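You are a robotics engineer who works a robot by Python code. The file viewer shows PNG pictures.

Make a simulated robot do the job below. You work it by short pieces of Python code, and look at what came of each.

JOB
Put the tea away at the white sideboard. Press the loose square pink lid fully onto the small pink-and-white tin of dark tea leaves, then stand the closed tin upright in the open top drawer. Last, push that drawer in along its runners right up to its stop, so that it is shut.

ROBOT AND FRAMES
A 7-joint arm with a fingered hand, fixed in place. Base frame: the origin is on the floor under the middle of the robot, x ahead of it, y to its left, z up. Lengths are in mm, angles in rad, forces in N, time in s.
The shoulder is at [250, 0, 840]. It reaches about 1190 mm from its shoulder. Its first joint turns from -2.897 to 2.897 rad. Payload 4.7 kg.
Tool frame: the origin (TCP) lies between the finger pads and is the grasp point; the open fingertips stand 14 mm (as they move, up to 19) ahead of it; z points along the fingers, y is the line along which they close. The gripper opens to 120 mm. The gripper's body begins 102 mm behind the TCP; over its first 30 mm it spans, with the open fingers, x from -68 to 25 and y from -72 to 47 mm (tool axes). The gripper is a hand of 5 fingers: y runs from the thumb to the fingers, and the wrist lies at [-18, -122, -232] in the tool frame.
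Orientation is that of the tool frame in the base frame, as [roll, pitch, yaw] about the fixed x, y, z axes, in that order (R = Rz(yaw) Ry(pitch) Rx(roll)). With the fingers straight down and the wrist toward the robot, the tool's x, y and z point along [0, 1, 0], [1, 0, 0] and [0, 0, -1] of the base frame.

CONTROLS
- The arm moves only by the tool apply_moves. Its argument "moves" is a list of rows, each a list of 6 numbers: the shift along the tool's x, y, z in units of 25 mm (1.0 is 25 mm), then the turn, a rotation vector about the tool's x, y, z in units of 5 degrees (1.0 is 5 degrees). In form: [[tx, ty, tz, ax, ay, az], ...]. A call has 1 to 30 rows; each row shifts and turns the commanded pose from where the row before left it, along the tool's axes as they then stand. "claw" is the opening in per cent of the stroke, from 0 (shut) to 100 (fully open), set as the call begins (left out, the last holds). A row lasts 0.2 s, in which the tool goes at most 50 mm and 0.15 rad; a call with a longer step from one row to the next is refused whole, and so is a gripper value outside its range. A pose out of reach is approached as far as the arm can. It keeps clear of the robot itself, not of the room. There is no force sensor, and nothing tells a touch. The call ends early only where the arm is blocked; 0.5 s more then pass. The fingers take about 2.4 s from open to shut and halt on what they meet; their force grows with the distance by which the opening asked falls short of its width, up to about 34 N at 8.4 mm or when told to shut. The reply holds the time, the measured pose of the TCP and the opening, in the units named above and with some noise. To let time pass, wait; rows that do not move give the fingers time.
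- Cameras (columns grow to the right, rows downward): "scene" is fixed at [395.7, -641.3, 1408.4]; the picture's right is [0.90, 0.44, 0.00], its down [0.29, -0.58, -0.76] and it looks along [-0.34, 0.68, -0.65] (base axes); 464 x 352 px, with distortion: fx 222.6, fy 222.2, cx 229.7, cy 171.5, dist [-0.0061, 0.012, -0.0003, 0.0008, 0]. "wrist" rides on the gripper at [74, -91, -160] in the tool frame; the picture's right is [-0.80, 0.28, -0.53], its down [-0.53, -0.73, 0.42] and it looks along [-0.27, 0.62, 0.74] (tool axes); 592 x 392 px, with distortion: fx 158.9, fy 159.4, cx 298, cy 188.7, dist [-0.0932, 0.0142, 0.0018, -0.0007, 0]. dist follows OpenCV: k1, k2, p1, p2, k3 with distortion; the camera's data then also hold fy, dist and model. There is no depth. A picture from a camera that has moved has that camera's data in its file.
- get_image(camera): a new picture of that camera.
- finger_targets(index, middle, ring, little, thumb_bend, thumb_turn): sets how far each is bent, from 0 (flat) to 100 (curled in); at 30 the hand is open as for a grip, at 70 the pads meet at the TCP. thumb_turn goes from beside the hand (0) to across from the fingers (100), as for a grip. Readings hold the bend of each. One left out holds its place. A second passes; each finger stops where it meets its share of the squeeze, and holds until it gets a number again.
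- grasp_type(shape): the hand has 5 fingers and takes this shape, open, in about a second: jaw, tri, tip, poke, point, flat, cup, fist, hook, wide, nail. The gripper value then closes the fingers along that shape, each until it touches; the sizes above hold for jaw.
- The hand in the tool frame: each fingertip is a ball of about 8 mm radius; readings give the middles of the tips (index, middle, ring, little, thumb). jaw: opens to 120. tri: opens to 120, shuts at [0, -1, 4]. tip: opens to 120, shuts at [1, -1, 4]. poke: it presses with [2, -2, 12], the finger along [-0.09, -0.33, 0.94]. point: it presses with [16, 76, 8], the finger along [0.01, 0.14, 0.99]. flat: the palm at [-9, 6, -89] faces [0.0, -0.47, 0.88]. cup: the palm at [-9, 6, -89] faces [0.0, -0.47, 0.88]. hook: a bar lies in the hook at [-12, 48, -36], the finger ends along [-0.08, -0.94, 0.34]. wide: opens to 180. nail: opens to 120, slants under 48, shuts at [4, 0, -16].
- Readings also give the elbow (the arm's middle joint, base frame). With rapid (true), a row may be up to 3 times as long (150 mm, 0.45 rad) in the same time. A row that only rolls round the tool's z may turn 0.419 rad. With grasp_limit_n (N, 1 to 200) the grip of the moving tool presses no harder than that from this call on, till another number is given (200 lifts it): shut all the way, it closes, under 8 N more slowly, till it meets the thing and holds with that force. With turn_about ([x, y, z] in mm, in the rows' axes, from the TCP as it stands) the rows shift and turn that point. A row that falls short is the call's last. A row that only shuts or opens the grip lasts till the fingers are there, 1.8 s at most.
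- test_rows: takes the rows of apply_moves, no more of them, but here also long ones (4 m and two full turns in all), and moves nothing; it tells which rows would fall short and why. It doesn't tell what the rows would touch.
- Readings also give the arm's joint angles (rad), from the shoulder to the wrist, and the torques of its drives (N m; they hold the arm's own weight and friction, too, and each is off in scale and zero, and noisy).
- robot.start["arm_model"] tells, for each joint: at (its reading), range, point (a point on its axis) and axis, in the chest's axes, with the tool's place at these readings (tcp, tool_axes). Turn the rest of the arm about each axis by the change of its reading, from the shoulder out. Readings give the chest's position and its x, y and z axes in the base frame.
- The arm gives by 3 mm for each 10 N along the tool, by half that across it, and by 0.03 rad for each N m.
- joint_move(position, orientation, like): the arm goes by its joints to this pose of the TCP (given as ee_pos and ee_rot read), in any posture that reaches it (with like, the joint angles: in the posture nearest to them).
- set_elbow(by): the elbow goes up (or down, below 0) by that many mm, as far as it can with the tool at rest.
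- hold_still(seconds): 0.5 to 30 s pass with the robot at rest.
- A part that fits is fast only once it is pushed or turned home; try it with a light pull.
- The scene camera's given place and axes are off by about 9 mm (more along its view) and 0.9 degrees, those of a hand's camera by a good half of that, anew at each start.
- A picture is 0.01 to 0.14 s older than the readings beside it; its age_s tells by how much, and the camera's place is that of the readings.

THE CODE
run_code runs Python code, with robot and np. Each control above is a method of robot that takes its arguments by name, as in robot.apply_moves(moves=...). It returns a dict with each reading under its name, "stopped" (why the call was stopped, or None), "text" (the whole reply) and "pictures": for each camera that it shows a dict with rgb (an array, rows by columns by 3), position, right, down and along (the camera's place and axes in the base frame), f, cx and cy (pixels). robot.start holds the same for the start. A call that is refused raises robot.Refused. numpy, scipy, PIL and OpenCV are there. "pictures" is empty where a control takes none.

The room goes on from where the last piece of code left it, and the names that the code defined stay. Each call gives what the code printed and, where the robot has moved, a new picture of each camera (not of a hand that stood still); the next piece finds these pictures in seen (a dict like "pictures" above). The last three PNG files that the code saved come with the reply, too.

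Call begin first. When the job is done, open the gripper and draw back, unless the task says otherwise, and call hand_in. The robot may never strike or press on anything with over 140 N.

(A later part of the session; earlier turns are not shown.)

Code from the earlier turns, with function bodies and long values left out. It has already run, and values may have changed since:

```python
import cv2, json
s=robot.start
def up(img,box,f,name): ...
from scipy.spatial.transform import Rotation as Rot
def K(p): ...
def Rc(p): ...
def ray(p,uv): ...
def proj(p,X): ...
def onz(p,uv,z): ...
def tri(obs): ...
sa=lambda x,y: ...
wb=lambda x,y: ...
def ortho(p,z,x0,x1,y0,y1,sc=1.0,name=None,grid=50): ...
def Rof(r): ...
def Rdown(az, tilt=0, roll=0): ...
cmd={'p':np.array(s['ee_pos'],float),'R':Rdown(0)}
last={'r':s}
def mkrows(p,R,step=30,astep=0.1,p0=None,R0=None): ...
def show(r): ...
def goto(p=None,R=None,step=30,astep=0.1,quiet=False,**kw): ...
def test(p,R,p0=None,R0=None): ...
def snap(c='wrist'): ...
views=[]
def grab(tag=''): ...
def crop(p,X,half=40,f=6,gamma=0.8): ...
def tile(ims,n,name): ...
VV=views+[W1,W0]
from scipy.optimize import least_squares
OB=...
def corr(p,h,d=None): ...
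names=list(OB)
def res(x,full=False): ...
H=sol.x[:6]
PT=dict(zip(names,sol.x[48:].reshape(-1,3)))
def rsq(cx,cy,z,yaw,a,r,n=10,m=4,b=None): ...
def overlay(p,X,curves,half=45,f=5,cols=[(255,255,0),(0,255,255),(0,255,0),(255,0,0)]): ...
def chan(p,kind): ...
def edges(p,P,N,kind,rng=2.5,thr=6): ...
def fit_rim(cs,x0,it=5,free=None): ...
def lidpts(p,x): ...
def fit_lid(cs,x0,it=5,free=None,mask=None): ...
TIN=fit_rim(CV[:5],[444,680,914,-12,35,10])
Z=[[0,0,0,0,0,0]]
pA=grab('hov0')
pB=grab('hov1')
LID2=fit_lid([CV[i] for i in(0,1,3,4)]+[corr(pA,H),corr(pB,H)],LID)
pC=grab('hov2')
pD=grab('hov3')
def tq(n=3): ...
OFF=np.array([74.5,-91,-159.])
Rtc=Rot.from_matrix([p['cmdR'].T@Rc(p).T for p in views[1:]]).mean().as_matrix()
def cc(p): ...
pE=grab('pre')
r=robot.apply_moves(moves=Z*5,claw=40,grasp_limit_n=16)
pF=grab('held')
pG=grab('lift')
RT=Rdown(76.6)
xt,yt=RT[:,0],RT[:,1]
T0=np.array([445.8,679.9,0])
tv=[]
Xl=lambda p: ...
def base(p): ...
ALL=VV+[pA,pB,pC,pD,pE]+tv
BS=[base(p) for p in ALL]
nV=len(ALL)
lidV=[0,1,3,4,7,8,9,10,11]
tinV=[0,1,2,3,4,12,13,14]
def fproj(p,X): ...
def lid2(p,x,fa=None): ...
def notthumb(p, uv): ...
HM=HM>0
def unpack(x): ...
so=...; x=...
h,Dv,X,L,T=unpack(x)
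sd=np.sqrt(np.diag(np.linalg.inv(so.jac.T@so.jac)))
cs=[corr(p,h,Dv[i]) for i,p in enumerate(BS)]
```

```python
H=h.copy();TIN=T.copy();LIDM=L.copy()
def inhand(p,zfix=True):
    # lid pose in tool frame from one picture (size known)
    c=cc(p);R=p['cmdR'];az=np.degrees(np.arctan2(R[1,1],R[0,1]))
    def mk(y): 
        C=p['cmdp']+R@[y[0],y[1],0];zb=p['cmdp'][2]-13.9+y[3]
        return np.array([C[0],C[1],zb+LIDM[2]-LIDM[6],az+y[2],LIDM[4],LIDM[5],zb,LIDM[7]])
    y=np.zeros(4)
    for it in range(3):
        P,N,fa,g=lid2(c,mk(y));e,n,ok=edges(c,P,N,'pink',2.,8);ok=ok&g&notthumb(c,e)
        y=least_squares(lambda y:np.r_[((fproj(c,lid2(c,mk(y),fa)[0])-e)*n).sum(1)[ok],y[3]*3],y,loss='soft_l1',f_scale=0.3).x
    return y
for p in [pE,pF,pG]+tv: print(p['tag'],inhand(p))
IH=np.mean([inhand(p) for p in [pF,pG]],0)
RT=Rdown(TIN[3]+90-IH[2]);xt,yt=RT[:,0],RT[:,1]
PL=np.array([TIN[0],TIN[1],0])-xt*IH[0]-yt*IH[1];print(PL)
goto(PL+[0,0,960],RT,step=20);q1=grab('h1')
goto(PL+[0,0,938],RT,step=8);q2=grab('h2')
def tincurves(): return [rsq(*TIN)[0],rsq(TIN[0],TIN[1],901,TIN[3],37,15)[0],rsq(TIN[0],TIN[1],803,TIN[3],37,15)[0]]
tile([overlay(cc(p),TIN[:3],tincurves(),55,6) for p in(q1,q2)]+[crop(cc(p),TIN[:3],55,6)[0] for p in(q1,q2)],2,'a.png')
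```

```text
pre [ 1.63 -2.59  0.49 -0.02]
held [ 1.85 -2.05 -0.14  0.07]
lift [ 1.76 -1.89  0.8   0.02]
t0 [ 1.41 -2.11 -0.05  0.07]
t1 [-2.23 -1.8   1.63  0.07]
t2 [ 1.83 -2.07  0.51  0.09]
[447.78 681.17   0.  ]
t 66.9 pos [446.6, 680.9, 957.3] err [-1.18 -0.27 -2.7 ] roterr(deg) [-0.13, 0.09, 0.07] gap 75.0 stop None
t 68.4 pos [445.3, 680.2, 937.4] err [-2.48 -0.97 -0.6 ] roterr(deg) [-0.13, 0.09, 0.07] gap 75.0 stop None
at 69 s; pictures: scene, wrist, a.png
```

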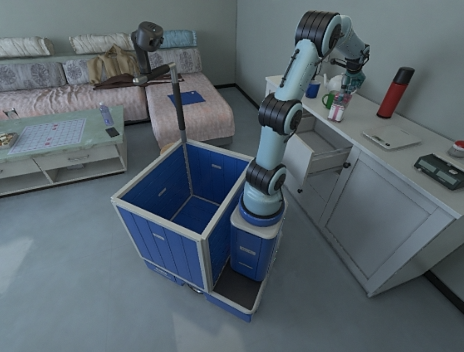

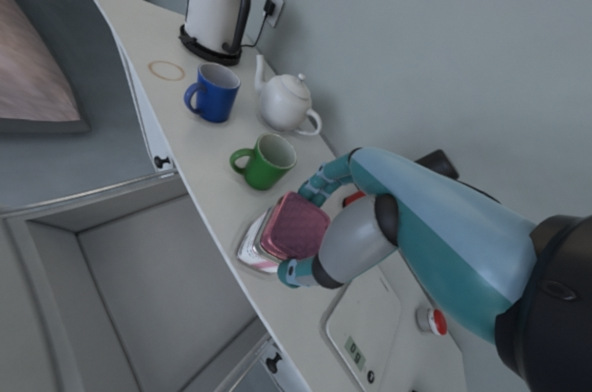

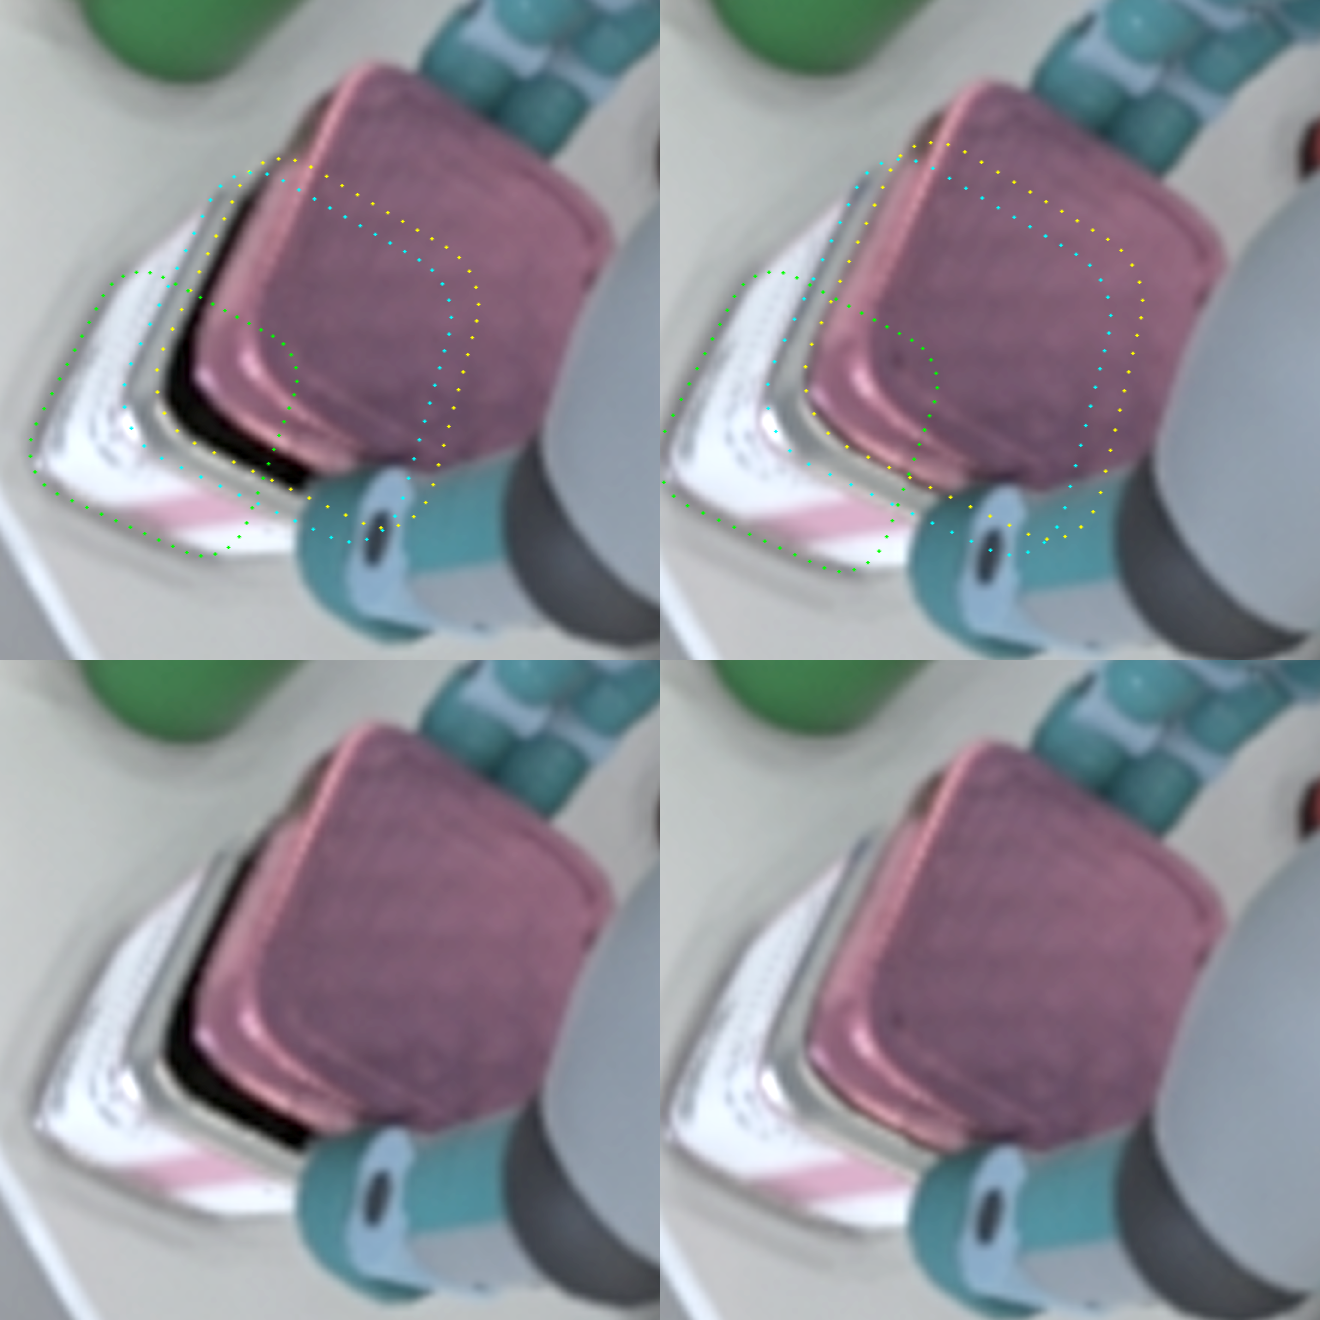

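```python
AM=s['arm_model']
def jac(r):
    q=np.array(r['joint angles'])-AM['at'];Rk=np.eye(3);tk=np.zeros(3);ax=[];pt=[]
    for i in range(7):
        a=Rk@np.array(AM['axis'][i]);p=Rk@np.array(AM['point'][i])+tk;ax.append(a);pt.append(p)
        Q=Rot.from_rotvec(a/np.linalg.norm(a)*q[i]).as_matrix();Rk=Q@Rk;tk=Q@(tk-p)+p
    tcp=Rk@np.array(AM['tcp'])+tk
    return np.array([np.cross(a,tcp-p)/1000 for a,p in zip(ax,pt)])
SIG=np.array([.25,.35,.25,.2,.04,.05,.04])
def force(dt,r=None):
    J=jac(r or last['r']);return -np.linalg.lstsq(J/SIG[:,None],dt/SIG,rcond=None)[0]
PL=np.array([TIN[0],TIN[1],0])-xt*1.4+yt*1.4
goto(PL+[0,0,935],step=5);t0,_=tq(4)
for z in np.arange(933,912,-1.):
    goto(PL+[0,0,z],step=5,quiet=True);t,e=tq(2);F=force(t-t0);print(z,'F tool',RT.T@F,e,last['r']['finger_gap'])
    if F[2]>5: break
q3=grab('h3')
tile([crop(cc(p),p['cmdp']-[0,0,20],55,6)[0] for p in(q2,q3)],2,'a.png')
```

```text
t 69.7 pos [444.4, 678.9, 933.0] err [-2.86 -1.81 -2.  ] roterr(deg) [-0.13, 0.09, 0.07] gap 75.1 stop None
933.0 F tool [ 0.18 -0.38 -0.26] [444.9 679.2 932.4] 75.1
932.0 F tool [-0.05 -0.16 -0.3 ] [445.4  679.2  930.05] 75.1
931.0 F tool [0.15 0.16 0.07] [445.4 679.2 930. ] 75.1
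930.0 F tool [0.17 0.14 0.06] [446.3 679.4 928.9] 75.1
929.0 F tool [ 0.12  0.01 -1.63] [446.6 680.1 927.1] 75.0
928.0 F tool [ 0.1   0.09 -2.42] [446.6  680.2  926.95] 75.0
927.0 F tool [ 0.05 -0.26 -3.7 ] [446.6 680.2 926.8] 74.7
926.0 F tool [ 0.09 -0.44 -5.28] [446.7 680.3 926.6] 74.7
at 80 s; pictures: scene, wrist, a.png
```

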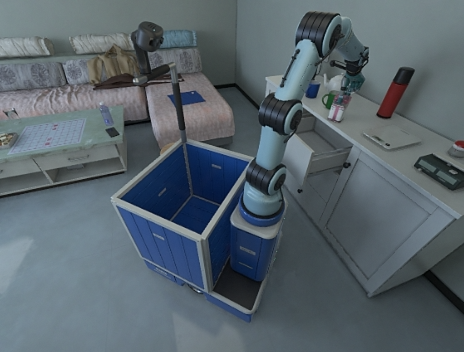

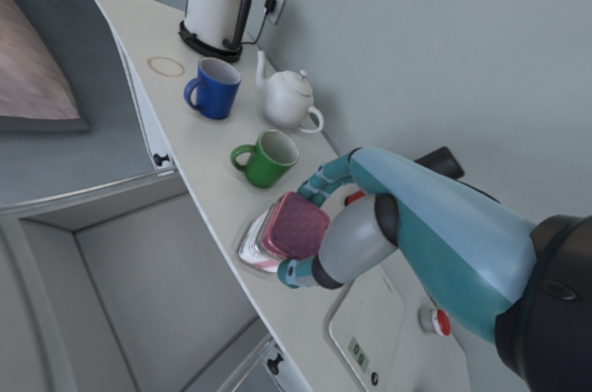

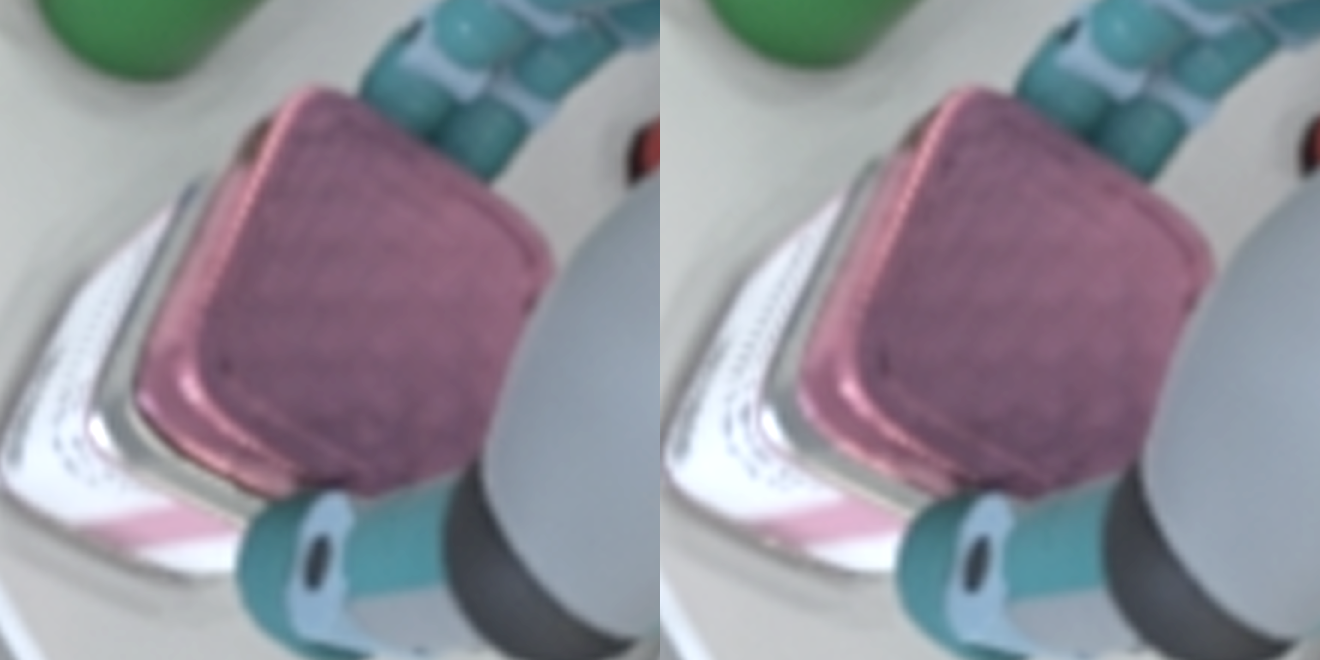

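```python
def jac6(r):
    q=np.array(r['joint angles'])-AM['at'];Rk=np.eye(3);tk=np.zeros(3);ax=[];pt=[]
    for i in range(7):
        a=Rk@np.array(AM['axis'][i]);p=Rk@np.array(AM['point'][i])+tk;ax.append(a);pt.append(p)
        Q=Rot.from_rotvec(a/np.linalg.norm(a)*q[i]).as_matrix();Rk=Q@Rk;tk=Q@(tk-p)+p
    tcp=Rk@np.array(AM['tcp'])+tk
    return np.array([np.r_[np.cross(a,tcp-p)/1000,a] for a,p in zip(ax,pt)])
def wrench(dt):
    J=jac6(last['r']);w=-np.linalg.lstsq(J/SIG[:,None],dt/SIG,rcond=None)[0];R=cmd['R'];return R.T@w[:3],R.T@w[3:]*1000
def tqs(n):
    rs=[robot.apply_moves(moves=Z) for i in range(n)];last['r']=rs[-1];T=np.array([r['joint torques'] for r in rs]);return T.mean(0),T.std(0)
t1,sd1=tqs(14);print(sd1)
goto(PL+[0,0,935],step=5);goto(PL+[0,0,932],step=2);t0,sd0=tqs(14)
print(t1-t0);F,M=wrench(t1-t0);print(F,M,'contact x,y',-M[1]/F[2],M[0]/F[2]);print(jac6(last['r']))
q4=grab('h4');print(inhand(q2),inhand(q3),inhand(q4))
```

```text
[0.16 0.08 0.14 0.08 0.06 0.03 0.04]
t 84.7 pos [446.5, 680.8, 933.2] err [-0.76  0.09 -1.8 ] roterr(deg) [-0.27, 0.24, 0.01] gap 74.7 stop None
t 85.4 pos [447.5, 680.3, 931.3] err [ 0.24 -0.41 -0.7 ] roterr(deg) [-0.16, 0.22, 0.01] gap 74.7 stop None
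[ 0.01  3.84  3.54  2.85 -0.11  0.42 -0.03]
[-0.04  0.04 -5.72] [261.86  -3.39 -33.12] contact x,y -0.5922885805097967 -45.803850622711565
[[ 0.68 -0.2   0.    0.    0.   -1.  ]
 [ 0.03  0.09 -0.71 -0.95  0.32 -0.  ]
 [-0.05 -0.14 -0.67 -0.95  0.32 -0.  ]
 [-0.11 -0.34 -0.54 -0.95  0.32 -0.  ]
 [-0.16  0.06  0.03  0.29  0.88 -0.38]
 [-0.09 -0.22 -0.12 -0.93  0.35  0.1 ]
 [-0.04  0.02  0.01  0.14  0.58 -0.8 ]]
[ 1.78 -1.96  0.26  0.05] [ 1.73 -2.04 -0.06  0.05] [ 1.66 -2.18  0.31  0.08]
at 90 s; pictures: scene, wrist
```

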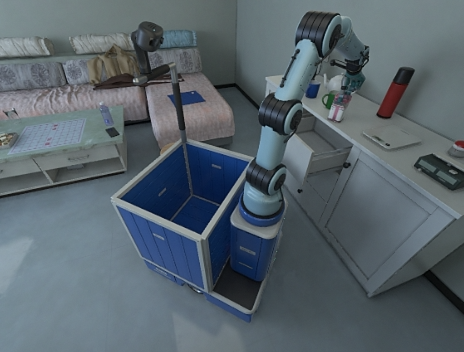

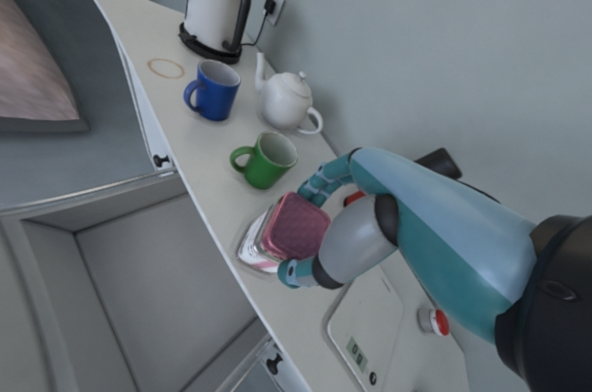

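```python
def probe(dx,dy,zs=(930,928,926,924,922,920,918,916),lim=4.5,back=True,R=None):
    P=PL+xt*dx+yt*dy
    goto(P+[0,0,934],R,step=3,quiet=True);goto(P+[0,0,932],step=2,quiet=True);t0,_=tqs(6);o=[]
    for z in zs:
        goto(P+[0,0,z],step=2,quiet=True);t,_=tqs(2);F=cmd['R'].T@force(t-t0);o.append((z,round(-F[2],1)))
        if -F[2]>lim: break
    t,_=tqs(8);F,M=wrench(t-t0);print((dx,dy),o,F,'contact',round(-M[1]/F[2]),round(M[0]/F[2]))
    if back and z>921: goto(P+[0,0,934],step=3,quiet=True)
    return z
z=probe(0,-1.5)
if z>921: z=probe(0,-3)
```

```text
(0, -1.5) [(930, np.float64(-0.0)), (928, np.float64(0.2)), (926, np.float64(-0.1)), (924, np.float64(0.1)), (922, np.float64(0.3)), (920, np.float64(-0.1)), (918, np.float64(0.2)), (916, np.float64(0.0))] [-0.14  0.62  0.05] contact -1135 2212
at 105 s; pictures: scene, wrist
```

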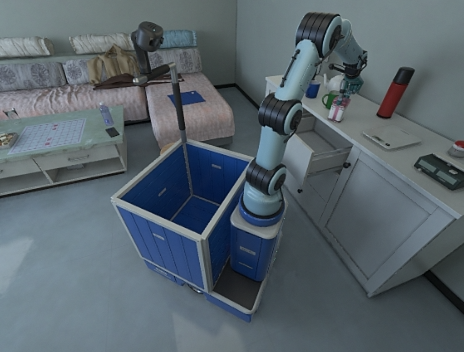

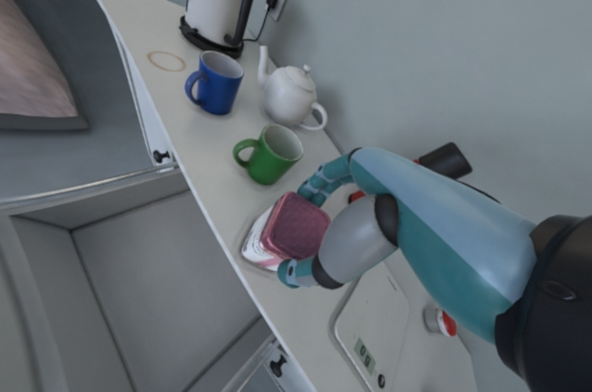

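```python
PL2=cmd['p']*[1,1,0];q5=grab('on916');t0,_=tqs(6)
for z in np.arange(915,904,-1.):
    goto(PL2+[0,0,z],step=2,quiet=True);t,e=tq(3);F=RT.T@force(t-t0);print(z,F,e,last['r']['finger_gap'])
    if -F[2]>9: break
t,_=tqs(8);F,M=wrench(t-t0);print(F,'contact',round(-M[1]/F[2]),round(M[0]/F[2]))
q6=grab('on');print(inhand(q5),inhand(q6))
tile([crop(cc(p),p['cmdp']-[0,0,20],55,6)[0] for p in(q5,q6)],2,'a.png')
```

```text
915.0 [0.01 0.13 0.05] [445.2 678.9 914.9] 74.8
914.0 [ 0.07  0.1  -0.64] [445.7 678.6 913.6] 74.8
913.0 [ 0.06  0.1  -2.4 ] [445.8  678.7  913.33] 74.5
912.0 [ 0.09 -0.25 -4.05] [445.8 678.8 913.2] 74.5
911.0 [ 0.16 -0.85 -5.79] [445.47 679.1  912.03] 74.5
910.0 [ 1.29  0.91 -5.96] [445.43 678.9  911.7 ] 76.0
909.0 [ 1.04 -0.48 -7.12] [445.4  679.13 911.63] 76.3
908.0 [ 1.01 -0.52 -8.6 ] [445.43 679.2  911.5 ] 76.1
907.0 [  0.52  -1.47 -10.09] [445.4 679.5 911.4] 76.1
[  0.41  -0.79 -10.24] contact -4 -24
[ 1.88 -1.61  0.4   0.02] [ 1.6  -1.69  0.46  0.02]
at 121 s; pictures: scene, wrist, a.png
```

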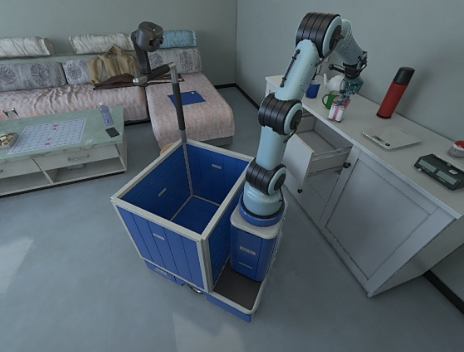

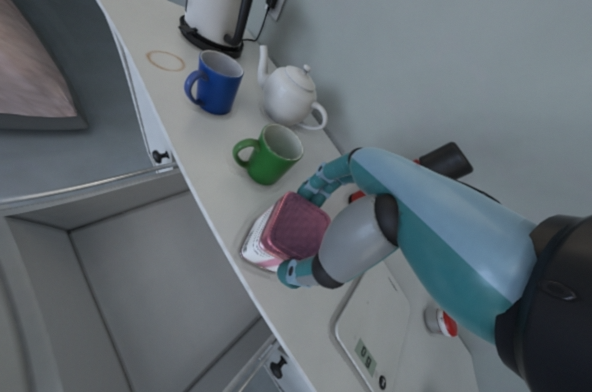

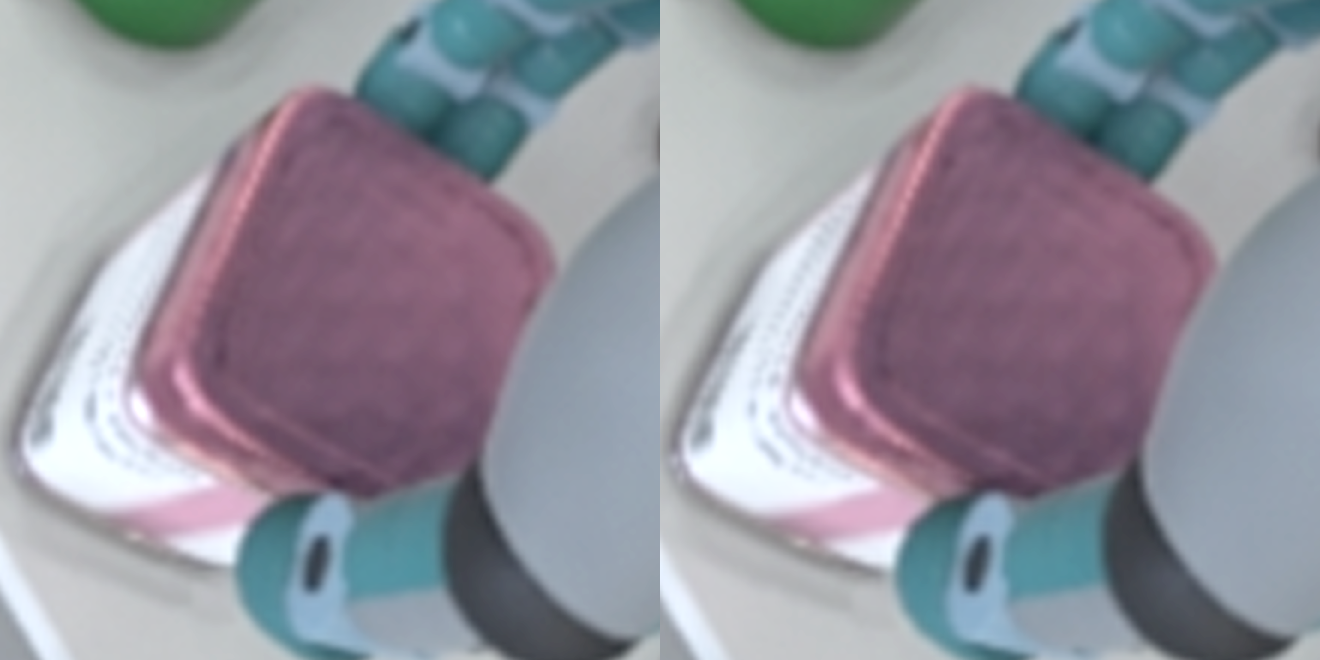

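```python
goto(PL2+[0,0,913],step=2)
r=robot.apply_moves(moves=Z*4,claw=85);print(r['finger_gap'])
goto(PL2+[0,0,965],step=12);q7=grab('rel')
goto(PL2-yt*70-xt*40+[0,0,950]);q8=grab('side1')
def lidon(p,zb,c=None):
    c=TIN if c is None else c
    return lid2(cc(p),[c[0],c[1],zb+19.8,c[3],37.3,15,zb,37.3])[0]
tile([overlay(cc(p),[445,680,880],[lidon(p,900)],50,6) for p in(q7,q8)]+[crop(cc(p),[445,680,880],50,6)[0] for p in(q7,q8)],2,'a.png')
```

```text
t 122.2 pos [445.3, 679.3, 911.9] err [-1.61  0.05 -1.1 ] roterr(deg) [-0.12, 0.15, 0.07] gap 75.8 stop None
102.5
t 125.6 pos [445.9, 678.5, 962.5] err [-1.01 -0.75 -2.5 ] roterr(deg) [-0.12, 0.15, 0.07] gap 102.5 stop None
t 127.2 pos [465.7, 601.2, 947.9] err [-3.83 -0.66 -2.1 ] roterr(deg) [0.01, 0.18, 0.07] gap 102.6 stop None
at 128 s; pictures: scene, wrist, a.png
```

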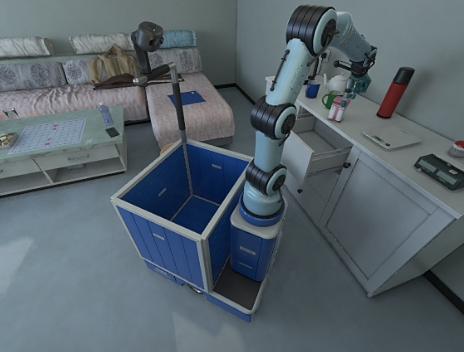

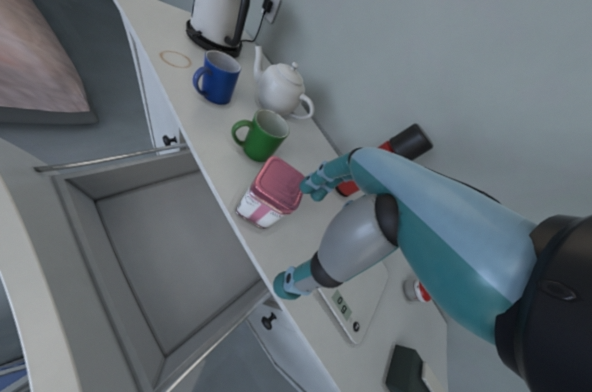

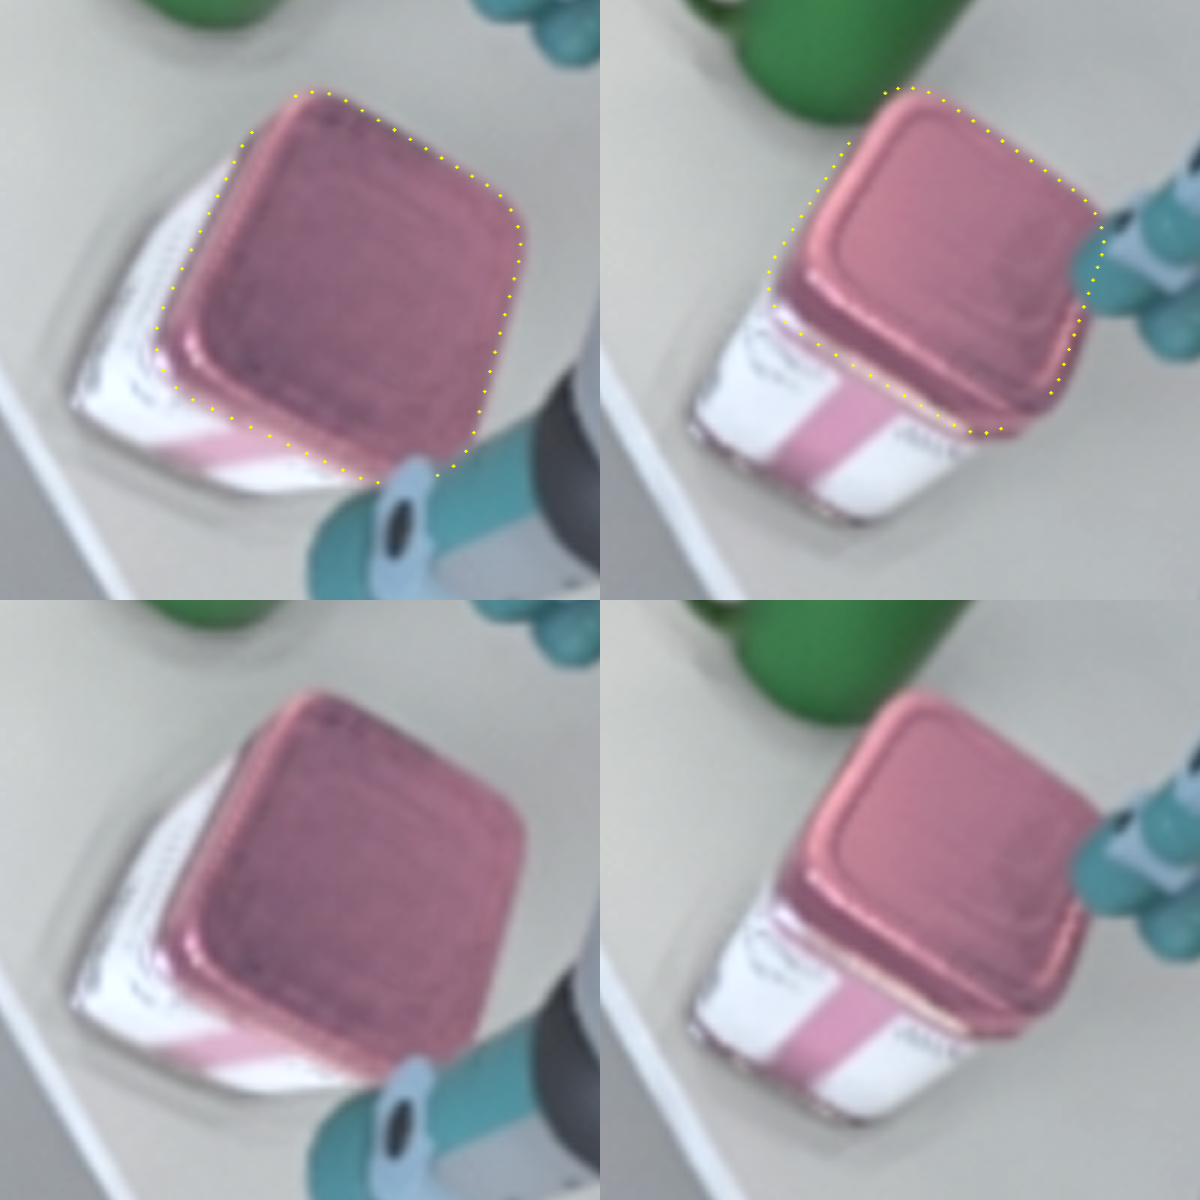

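```python
C=np.array([446.3,679.6,0])
goto(C+[0,0,960])
r=robot.apply_moves(moves=Z,claw=0,grasp_limit_n=200);r=robot.apply_moves(moves=Z*5);print(r['finger_gap'],r['fingertips'])
goto(C+[0,0,940],step=6);goto(C+[0,0,937],step=2);t0,_=tqs(6)
log=[]
for z in list(np.arange(935,927,-1.))+list(np.arange(926,908,-1.5)):
    goto(C+[0,0,z],step=2,quiet=True);t,e=tq(2);F=RT.T@force(t-t0);tp=np.array(last['r']['fingertips']);log.append((z,-F[2]));print(z,F,e,tp[[0,1,4],1:].ravel())
    if -F[2]>32 or np.hypot(*F[:2])>6: break
q9=grab('press')
tile([crop(cc(p),p['cmdp']-[0,0,20],55,6)[0] for p in(q9,)],1,'a.png')
```

```text
t 128.8 pos [443.7, 680.2, 957.0] err [-2.6  0.6 -3. ] roterr(deg) [-0.3, 0.13, 0.07] gap 102.6 stop None
0.2 [[9.6, 3.2, 4.5], [-11.1, 1.7, 3.2], [-30.4, -5.1, -77.9], [-43.6, -6.5, -84.2], [-0.3, -1.9, 1.8]]
t 135.5 pos [446.0, 679.4, 938.7] err [-0.3 -0.2 -1.3] roterr(deg) [-0.01, 0.12, 0.01] gap 0.2 stop None
t 136.4 pos [445.0, 678.6, 936.1] err [-1.3 -1.  -0.9] roterr(deg) [-0.01, 0.12, 0.01] gap 0.2 stop None
935.0 [0.   0.1  0.23] [446.2 679.1 934.9] [ 3.2  4.5  1.7  3.2 -1.9  1.8]
934.0 [ 0.05  0.02 -0.14] [444.  679.1 933.3] [ 3.2  4.5  1.7  3.2 -1.9  1.8]
933.0 [0.04 0.05 0.12] [445.2 678.1 932.7] [ 3.2  4.5  1.7  3.2 -1.9  1.8]
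932.0 [-0.   -0.13  0.02] [445.9 678.2 931.2] [ 3.2  4.5  1.7  3.2 -1.9  1.8]
931.0 [-0.02 -0.12  0.03] [445.9 678.2 931.2] [ 3.2  4.5  1.7  3.2 -1.9  1.8]
930.0 [-0.12 -0.22 -0.24] [446.25 678.4  929.9 ] [ 3.2  4.5  1.7  3.2 -1.9  1.8]
929.0 [-0.21 -0.09 -2.19] [446.3  678.5  929.75] [ 3.2  4.5  1.7  3.2 -1.9  1.8]
928.0 [-0.06 -0.53 -4.15] [446.3 678.7 929.6] [ 3.2  4.5  1.7  3.2 -1.9  1.8]
926.0 [ 0.22 -1.2  -8.63] [446.1 680.5 929.5] [ 3.2  4.5  1.7  3.2 -1.9  1.8]
924.5 [ 0.36 -0.53 -9.91] [445.55 680.25 930.05] [ 3.9  4.   1.7  3.2 -1.9  1.8]
923.0 [  0.49  -0.2  -12.63] [445.55 680.35 930.5 ] [ 3.9  4.   1.7  3.2 -1.9  1.8]
921.5 [  1.02   2.4  -14.15] [445.5 679.8 930.6] [ 3.9  4.   1.7  3.2 -1.9  1.8]
920.0 [  0.44   2.29 -16.77] [445.5 680.  930.5] [ 3.9  4.   1.7  3.2 -1.9  1.8]
918.5 [ -0.01   1.84 -18.5 ] [445.4 680.1 930.5] [ 3.9  4.   1.7  3.2 -1.9  1.8]
917.0 [  0.57   2.69 -19.65] [445.45 680.1  930.45] [ 3.9  4.   1.7  3.2 -1.9  1.8]
915.5 [ -0.28   3.91 -22.17] [445.4  680.05 930.4 ] [ 2.5  4.8  1.7  3.2 -1.9  1.8]
914.0 [ -1.53   3.09 -24.1 ] [445.2 680.3 930.3] [ 2.5  4.8  1.7  3.2 -1.9  1.8]
912.5 [ -1.9    3.71 -25.47] [445.05 681.65 928.6 ] [ 1.7  3.8  1.7  3.2 -1.9  1.8]
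911.0 [ -2.02   2.88 -26.79] [445.  681.7 928.6] [ 1.7  3.8  1.7  3.2 -1.9  1.8]
909.5 [ -0.74   1.05 -28.33] [445.1 682.  928.5] [ 1.7  3.8  1.7  3.2 -1.9  1.8]
at 160 s; pictures: scene, wrist, a.png
```

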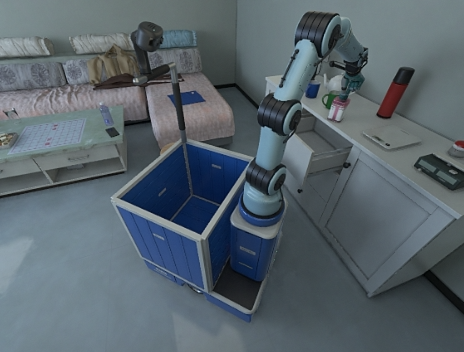

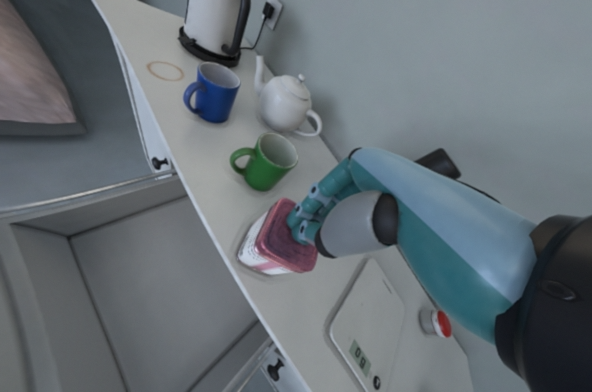

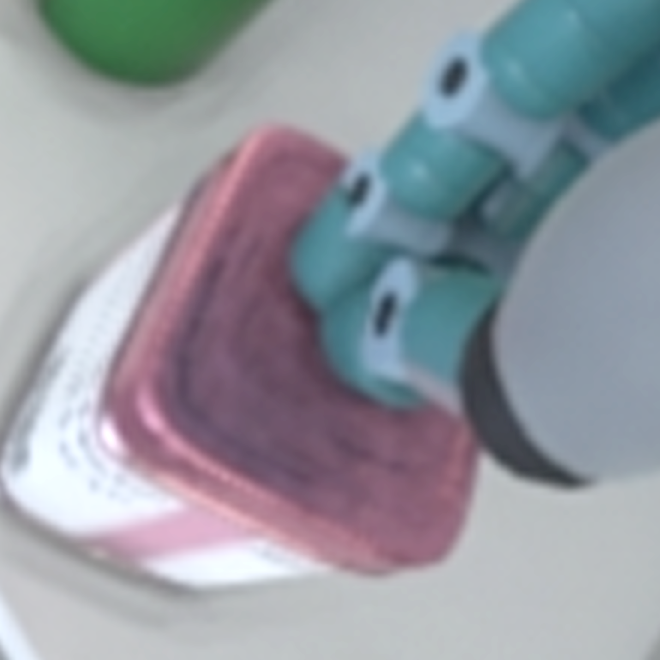

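```python
for z in np.arange(907.5,893,-2):
    goto(C+[0,0,z],step=2,quiet=True);t,e=tq(2);F=RT.T@force(t-t0);tp=np.array(last['r']['fingertips']);log.append((z,-F[2]));print(z,F,e,tp[[0,1,4],1:].ravel())
    if -F[2]>41 or np.hypot(*F[:2])>7: break
show(last['r']);q10=grab('press2')
goto(C+[0,0,936],step=3);goto(C+[0,0,934],step=2);t0,_=tqs(6)
for z in np.arange(932,922,-1.):
    goto(C+[0,0,z],step=2,quiet=True);t,e=tq(2);F=RT.T@force(t-t0);print(z,F,e)
    if -F[2]>4: break
goto(C+[0,0,965],step=8);q11=grab('after')
tile([crop(cc(p),[446,680,900],55,6)[0] for p in(q10,q11)],2,'a.png')
```

```text
907.5 [  1.07   0.97 -32.72] [445.2 681.9 928.5] [ 1.7  3.8  1.7  3.2 -1.9  1.8]
905.5 [  0.67  -1.08 -35.89] [445.85 682.   928.9 ] [ 1.7  3.8  1.7  3.2 -1.9  1.8]
903.5 [ -0.46   1.09 -38.61] [446.4 681.7 929.4] [ 1.7  3.8  1.7  3.2 -1.9  1.8]
901.5 [  0.02  -2.17 -41.73] [446.4 682.  929.4] [ 1.7  3.8  1.7  3.2 -1.9  1.8]
t 163.8 pos [446.4, 682.0, 929.4] err [ 0.1  2.4 27.9] roterr(deg) [1.69, 0.01, 0.0] gap 0.2 stop None
t 167.2 pos [443.0, 678.2, 935.1] err [-3.3 -1.4 -0.9] roterr(deg) [0.14, -0.03, 0.12] gap 0.2 stop None
t 167.9 pos [443.1, 679.1, 932.5] err [-3.2 -0.5 -1.5] roterr(deg) [0.09, -0.02, 0.12] gap 0.2 stop None
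932.0 [-0.09 -0.01 -0.65] [443.3  679.55 930.7 ]
931.0 [ 0.04  0.01 -0.53] [443.3 679.5 930.7]
930.0 [ 0.82  0.93 -2.51] [443.85 679.4  930.35]
929.0 [ 1.01  0.2  -4.14] [444.2 680.  930. ]
t 177.0 pos [444.7, 678.7, 963.7] err [-1.6 -0.9 -1.3] roterr(deg) [0.09, -0.02, 0.12] gap 0.2 stop None
at 178 s; pictures: scene, wrist, a.png
```

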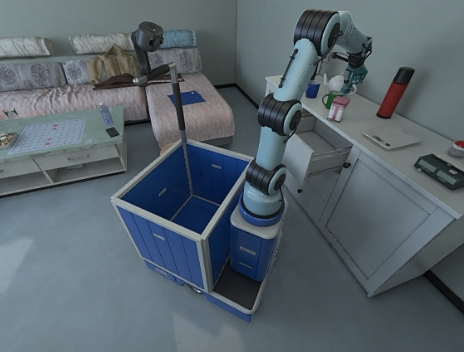

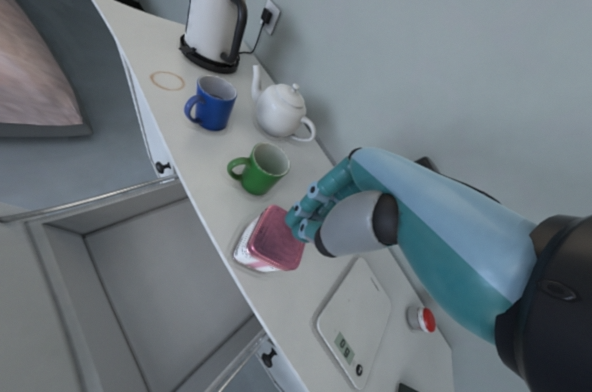

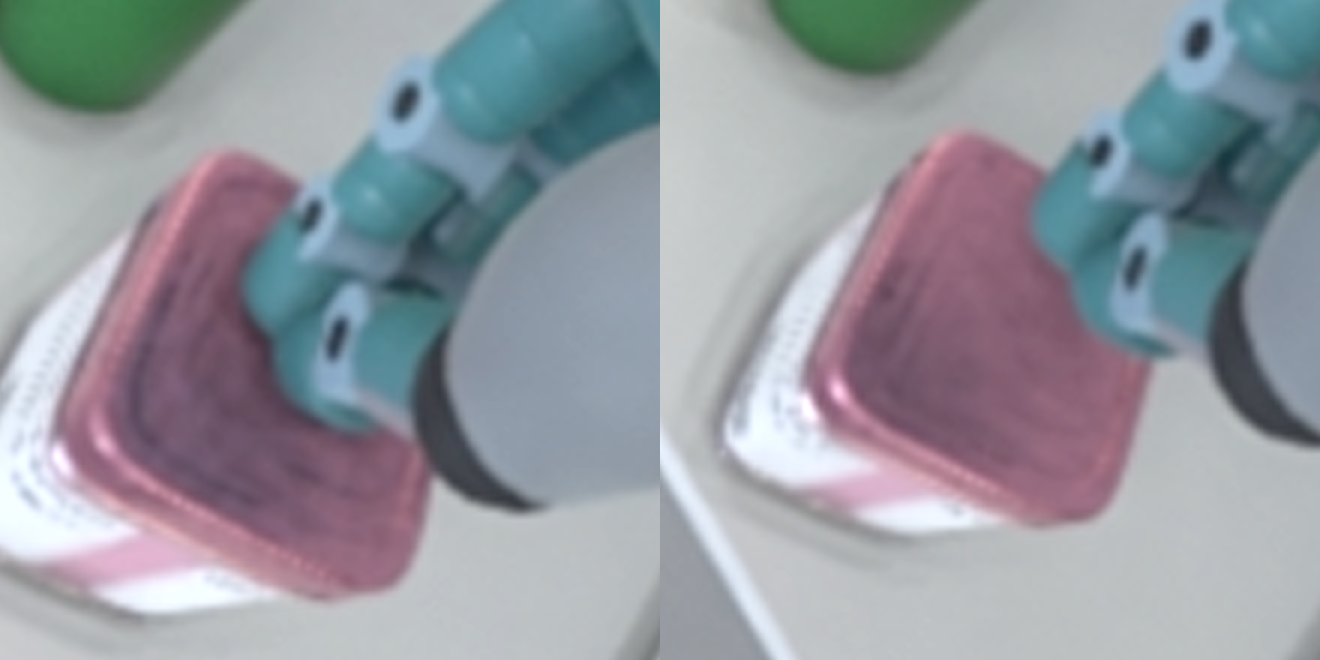

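```python
Rs=Rdown(76.6,-45);Ps=C-95*xt-10*yt+[0,0,915]
rows=mkrows(Ps+[0,0,55],RT,100,0.3)+mkrows(Ps+[0,0,55],Rs,100,0.3,Ps+[0,0,55],RT)+mkrows(Ps,Rs,100,0.3,Ps+[0,0,55],Rs)
t=robot.test_rows(moves=rows)['text'];print(t)
if 'every row' in t:
    goto(Ps+[0,0,55],RT);goto(Ps+[0,0,55],Rs);goto(Ps,Rs,step=15);q12=grab('side');print(last['r']['text'])
    tile([crop(cc(q12),[446,680,870],70,7)[0]],1,'a.png')
```

```text
every row is in reach
fingertips at the last pose, as now bent (base frame): [[524.0, 655.0, 914.0], [546.0, 647.0, 913.0], [550.0, 583.0, 966.0], [563.0, 574.0, 969.0], [534.0, 648.0, 914.0]]
t 181.8 pos [536.3, 648.1, 966.7] err [-0.07  0.32 -3.3 ] roterr(deg) [0.17, 0.08, 0.12] gap 0.2 stop None
t 184.0 pos [534.2, 646.7, 967.1] err [-2.17 -1.08 -2.9 ] roterr(deg) [0.07, -0.02, 0.19] gap 0.2 stop None
t 185.5 pos [533.6, 647.6, 914.7] err [-2.77 -0.18 -0.3 ] roterr(deg) [0.23, -0.06, 0.13] gap 0.2 stop None
time: 186.1
ee_pos: [533.5, 647.6, 914.7]
ee_rot: [2.355, 0.001, 2.909]
finger_gap: 0.2
shape: tri
bend: [71.0, 72.0, 100.0, 100.0, 74.0, 100.0]
fingertips: [[12.3, 3.1, 4.1], [-11.5, 1.4, 2.9], [-30.4, -5.1, -77.9], [-43.6, -6.5, -84.2], [0.2, -0.2, 0.2]]
joint angles: [-1.023, -0.7, 1.604, 1.126, 2.334, 0.44, -2.428]
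joint torques: [1.12, -14.5, -28.09, -14.07, 0.52, 1.92, 0.25]
elbow: [282.7, 51.2, 1145.2]
chest position: [250.3, 0.1, 839.4]
chest axes: [[1.0, 0.0, -0.0001], [0.0, 1.0, -0.0001], [0.0001, 0.0001, 1.0]]
at 187 s; pictures: scene, wrist, a.png
```

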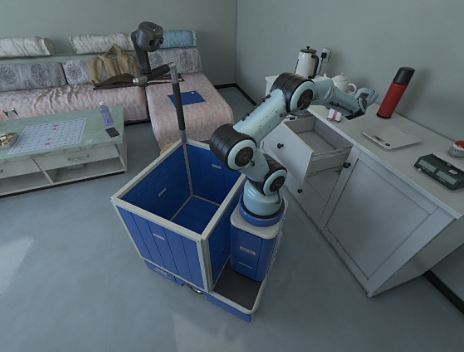

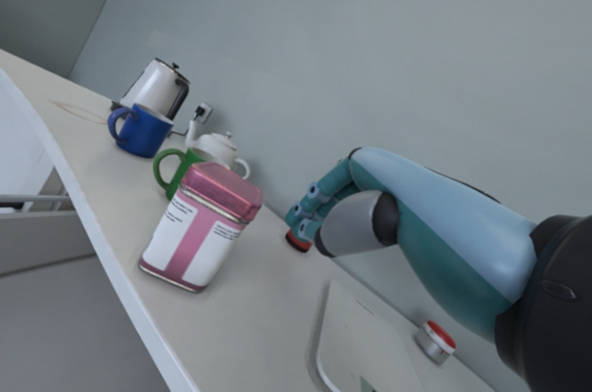

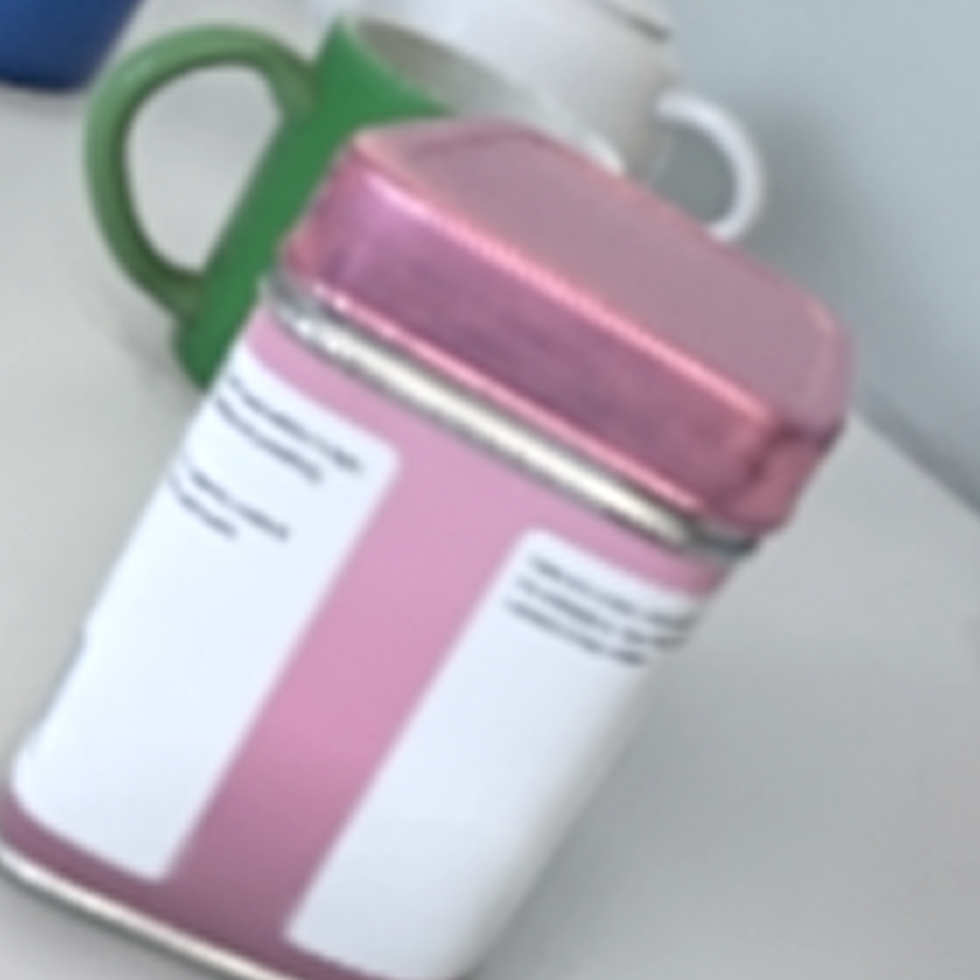

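```python
def face(p,nrm,cen,off=37.,w=50,z0=795,z1=935,sc=5):
    nrm=np.array(nrm,float);t=np.cross([0,0,1.],nrm)
    a=np.arange(-w,w,1/sc);zz=np.arange(z1,z0,-1/sc);A,Zz=np.meshgrid(a,zz)
    P=np.array([cen[0],cen[1],0])+nrm*off+A.reshape(-1,1)*t+Zz.reshape(-1,1)*np.array([0,0,1.])
    uv=fproj(p,P).astype('f4');im=cv2.remap(p['rgb'],uv[:,0].reshape(A.shape),uv[:,1].reshape(A.shape),cv2.INTER_CUBIC)
    im=np.ascontiguousarray((255*np.clip(im/220.,0,1)**0.85).astype('u1'))
    for z in range(int(np.ceil(z0/5)*5),int(z1),5):
        c=int((z1-z)*sc);cv2.line(im,(0,c),(25 if z%10==0 else 12,c),(255,0,0),1)
        if z%10==0: cv2.putText(im,str(z),(26,c+4),0,0.4,(255,0,0),1)
    return im
tile([face(cs[2],-yt,TIN),face(cc(q8),-yt,TIN),face(cc(q12),-yt,TIN)],3,'a.png')
```

```text
at 187 s; pictures: a.png
```

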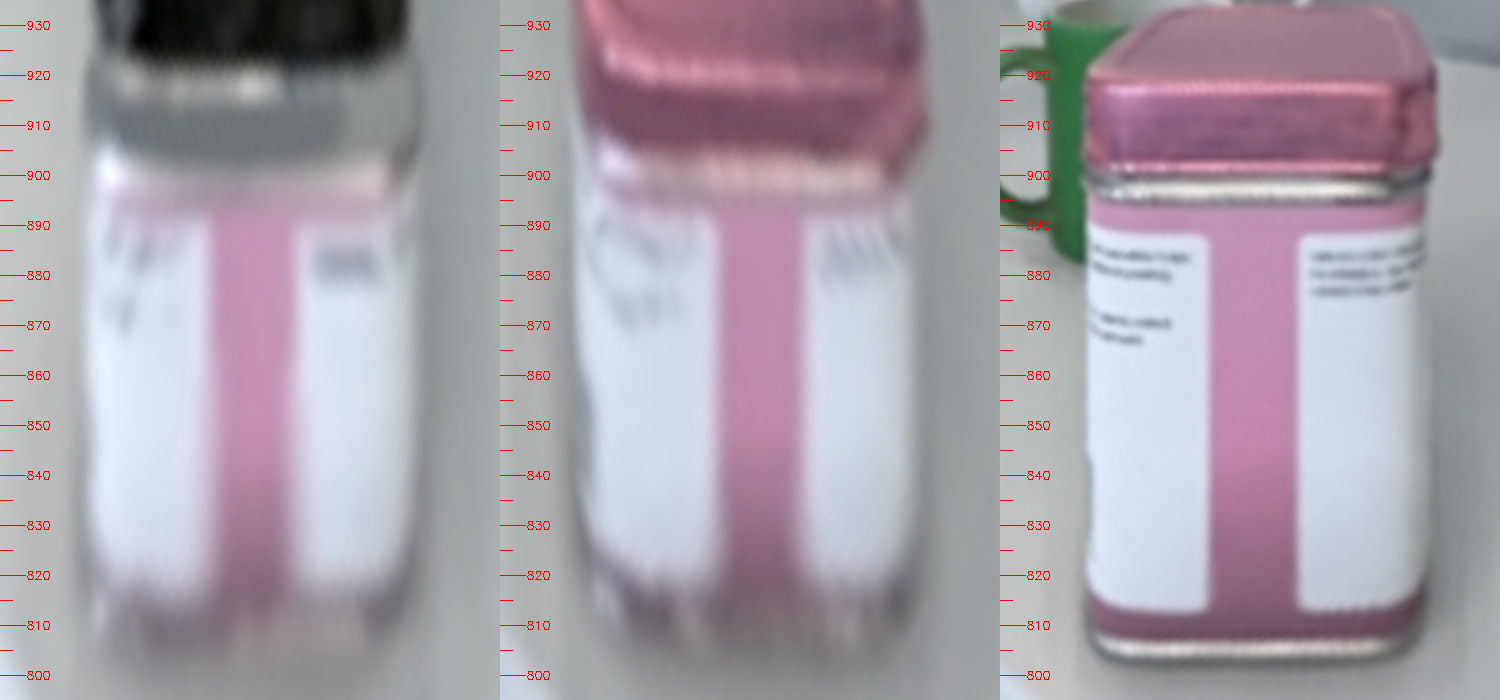

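```python
goto(Ps+[0,0,60],Rs,step=15);r=goto(Ps+[0,0,60],RT,astep=0.07);print(r['joint angles'],r['elbow'])
r=robot.apply_moves(moves=Z,claw=85)
goto(C+[0,0,965],RT);q13=grab('top');print(last['r']['text'])
def fitclosed(p,zb=900.):
    c=cc(p);y=np.array([C[0],C[1],TIN[3]])
    mk=lambda y:np.array([y[0],y[1],zb+19.3,y[2],37.2,15,zb,37.0])
    for it in range(3):
        P,N,fa,g=lid2(c,mk(y));e,n,ok=edges(c,P,N,'pink',2.,8);ok=ok&g&notthumb(c,e)
        y=least_squares(lambda y:((fproj(c,lid2(c,mk(y),fa)[0])-e)*n).sum(1)[ok],y,loss='soft_l1',f_scale=0.3).x
    return y
print(fitclosed(q7),fitclosed(q13))
tile([overlay(cc(p),[445,680,880],[lidon(p,900)],50,6) for p in(q7,q13)],2,'a.png')
```

```text
t 190.1 pos [533.8, 646.4, 974.6] err [-2.57 -1.38 -0.4 ] roterr(deg) [0.05, -0.07, 0.07] gap 0.2 stop None
t 193.1 pos [534.7, 645.5, 974.6] err [-1.67 -2.28 -0.4 ] roterr(deg) [0.24, -0.12, -0.34] gap 0.2 stop None
[-1.089, 0.251, 0.01, 1.627, 0.25, 0.63, -0.398] [324.8, 147.5, 1301.2]
t 195.7 pos [447.1, 678.8, 965.9] err [ 0.8 -0.8  0.9] roterr(deg) [0.34, -0.2, -0.28] gap 102.4 stop None
time: 196.2
ee_pos: [446.9, 678.9, 966.1]
ee_rot: [3.138, 0.001, 2.904]
finger_gap: 102.4
shape: tri
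bend: [36.0, 36.0, 95.0, 96.0, 36.0, 98.0]
fingertips: [[10.5, 58.5, 4.4], [-9.9, 58.8, 4.7], [-30.6, -7.3, -66.2], [-42.9, -8.7, -73.8], [-0.1, -60.8, 4.3]]
joint angles: [-1.25, 0.236, 0.028, 1.648, 0.091, 0.583, -0.143]
joint torques: [1.35, -24.22, -21.2, -13.75, 0.16, -1.45, 0.11]
elbow: [300.4, 152.4, 1301.6]
chest position: [250.3, 0.1, 839.4]
chest axes: [[1.0, 0.0, -0.0001], [0.0, 1.0, -0.0002], [0.0001, 0.0002, 1.0]]
[446.69 679.65 -14.43] [442.18 679.24 -12.76]
at 196 s; pictures: scene, wrist, a.png
```

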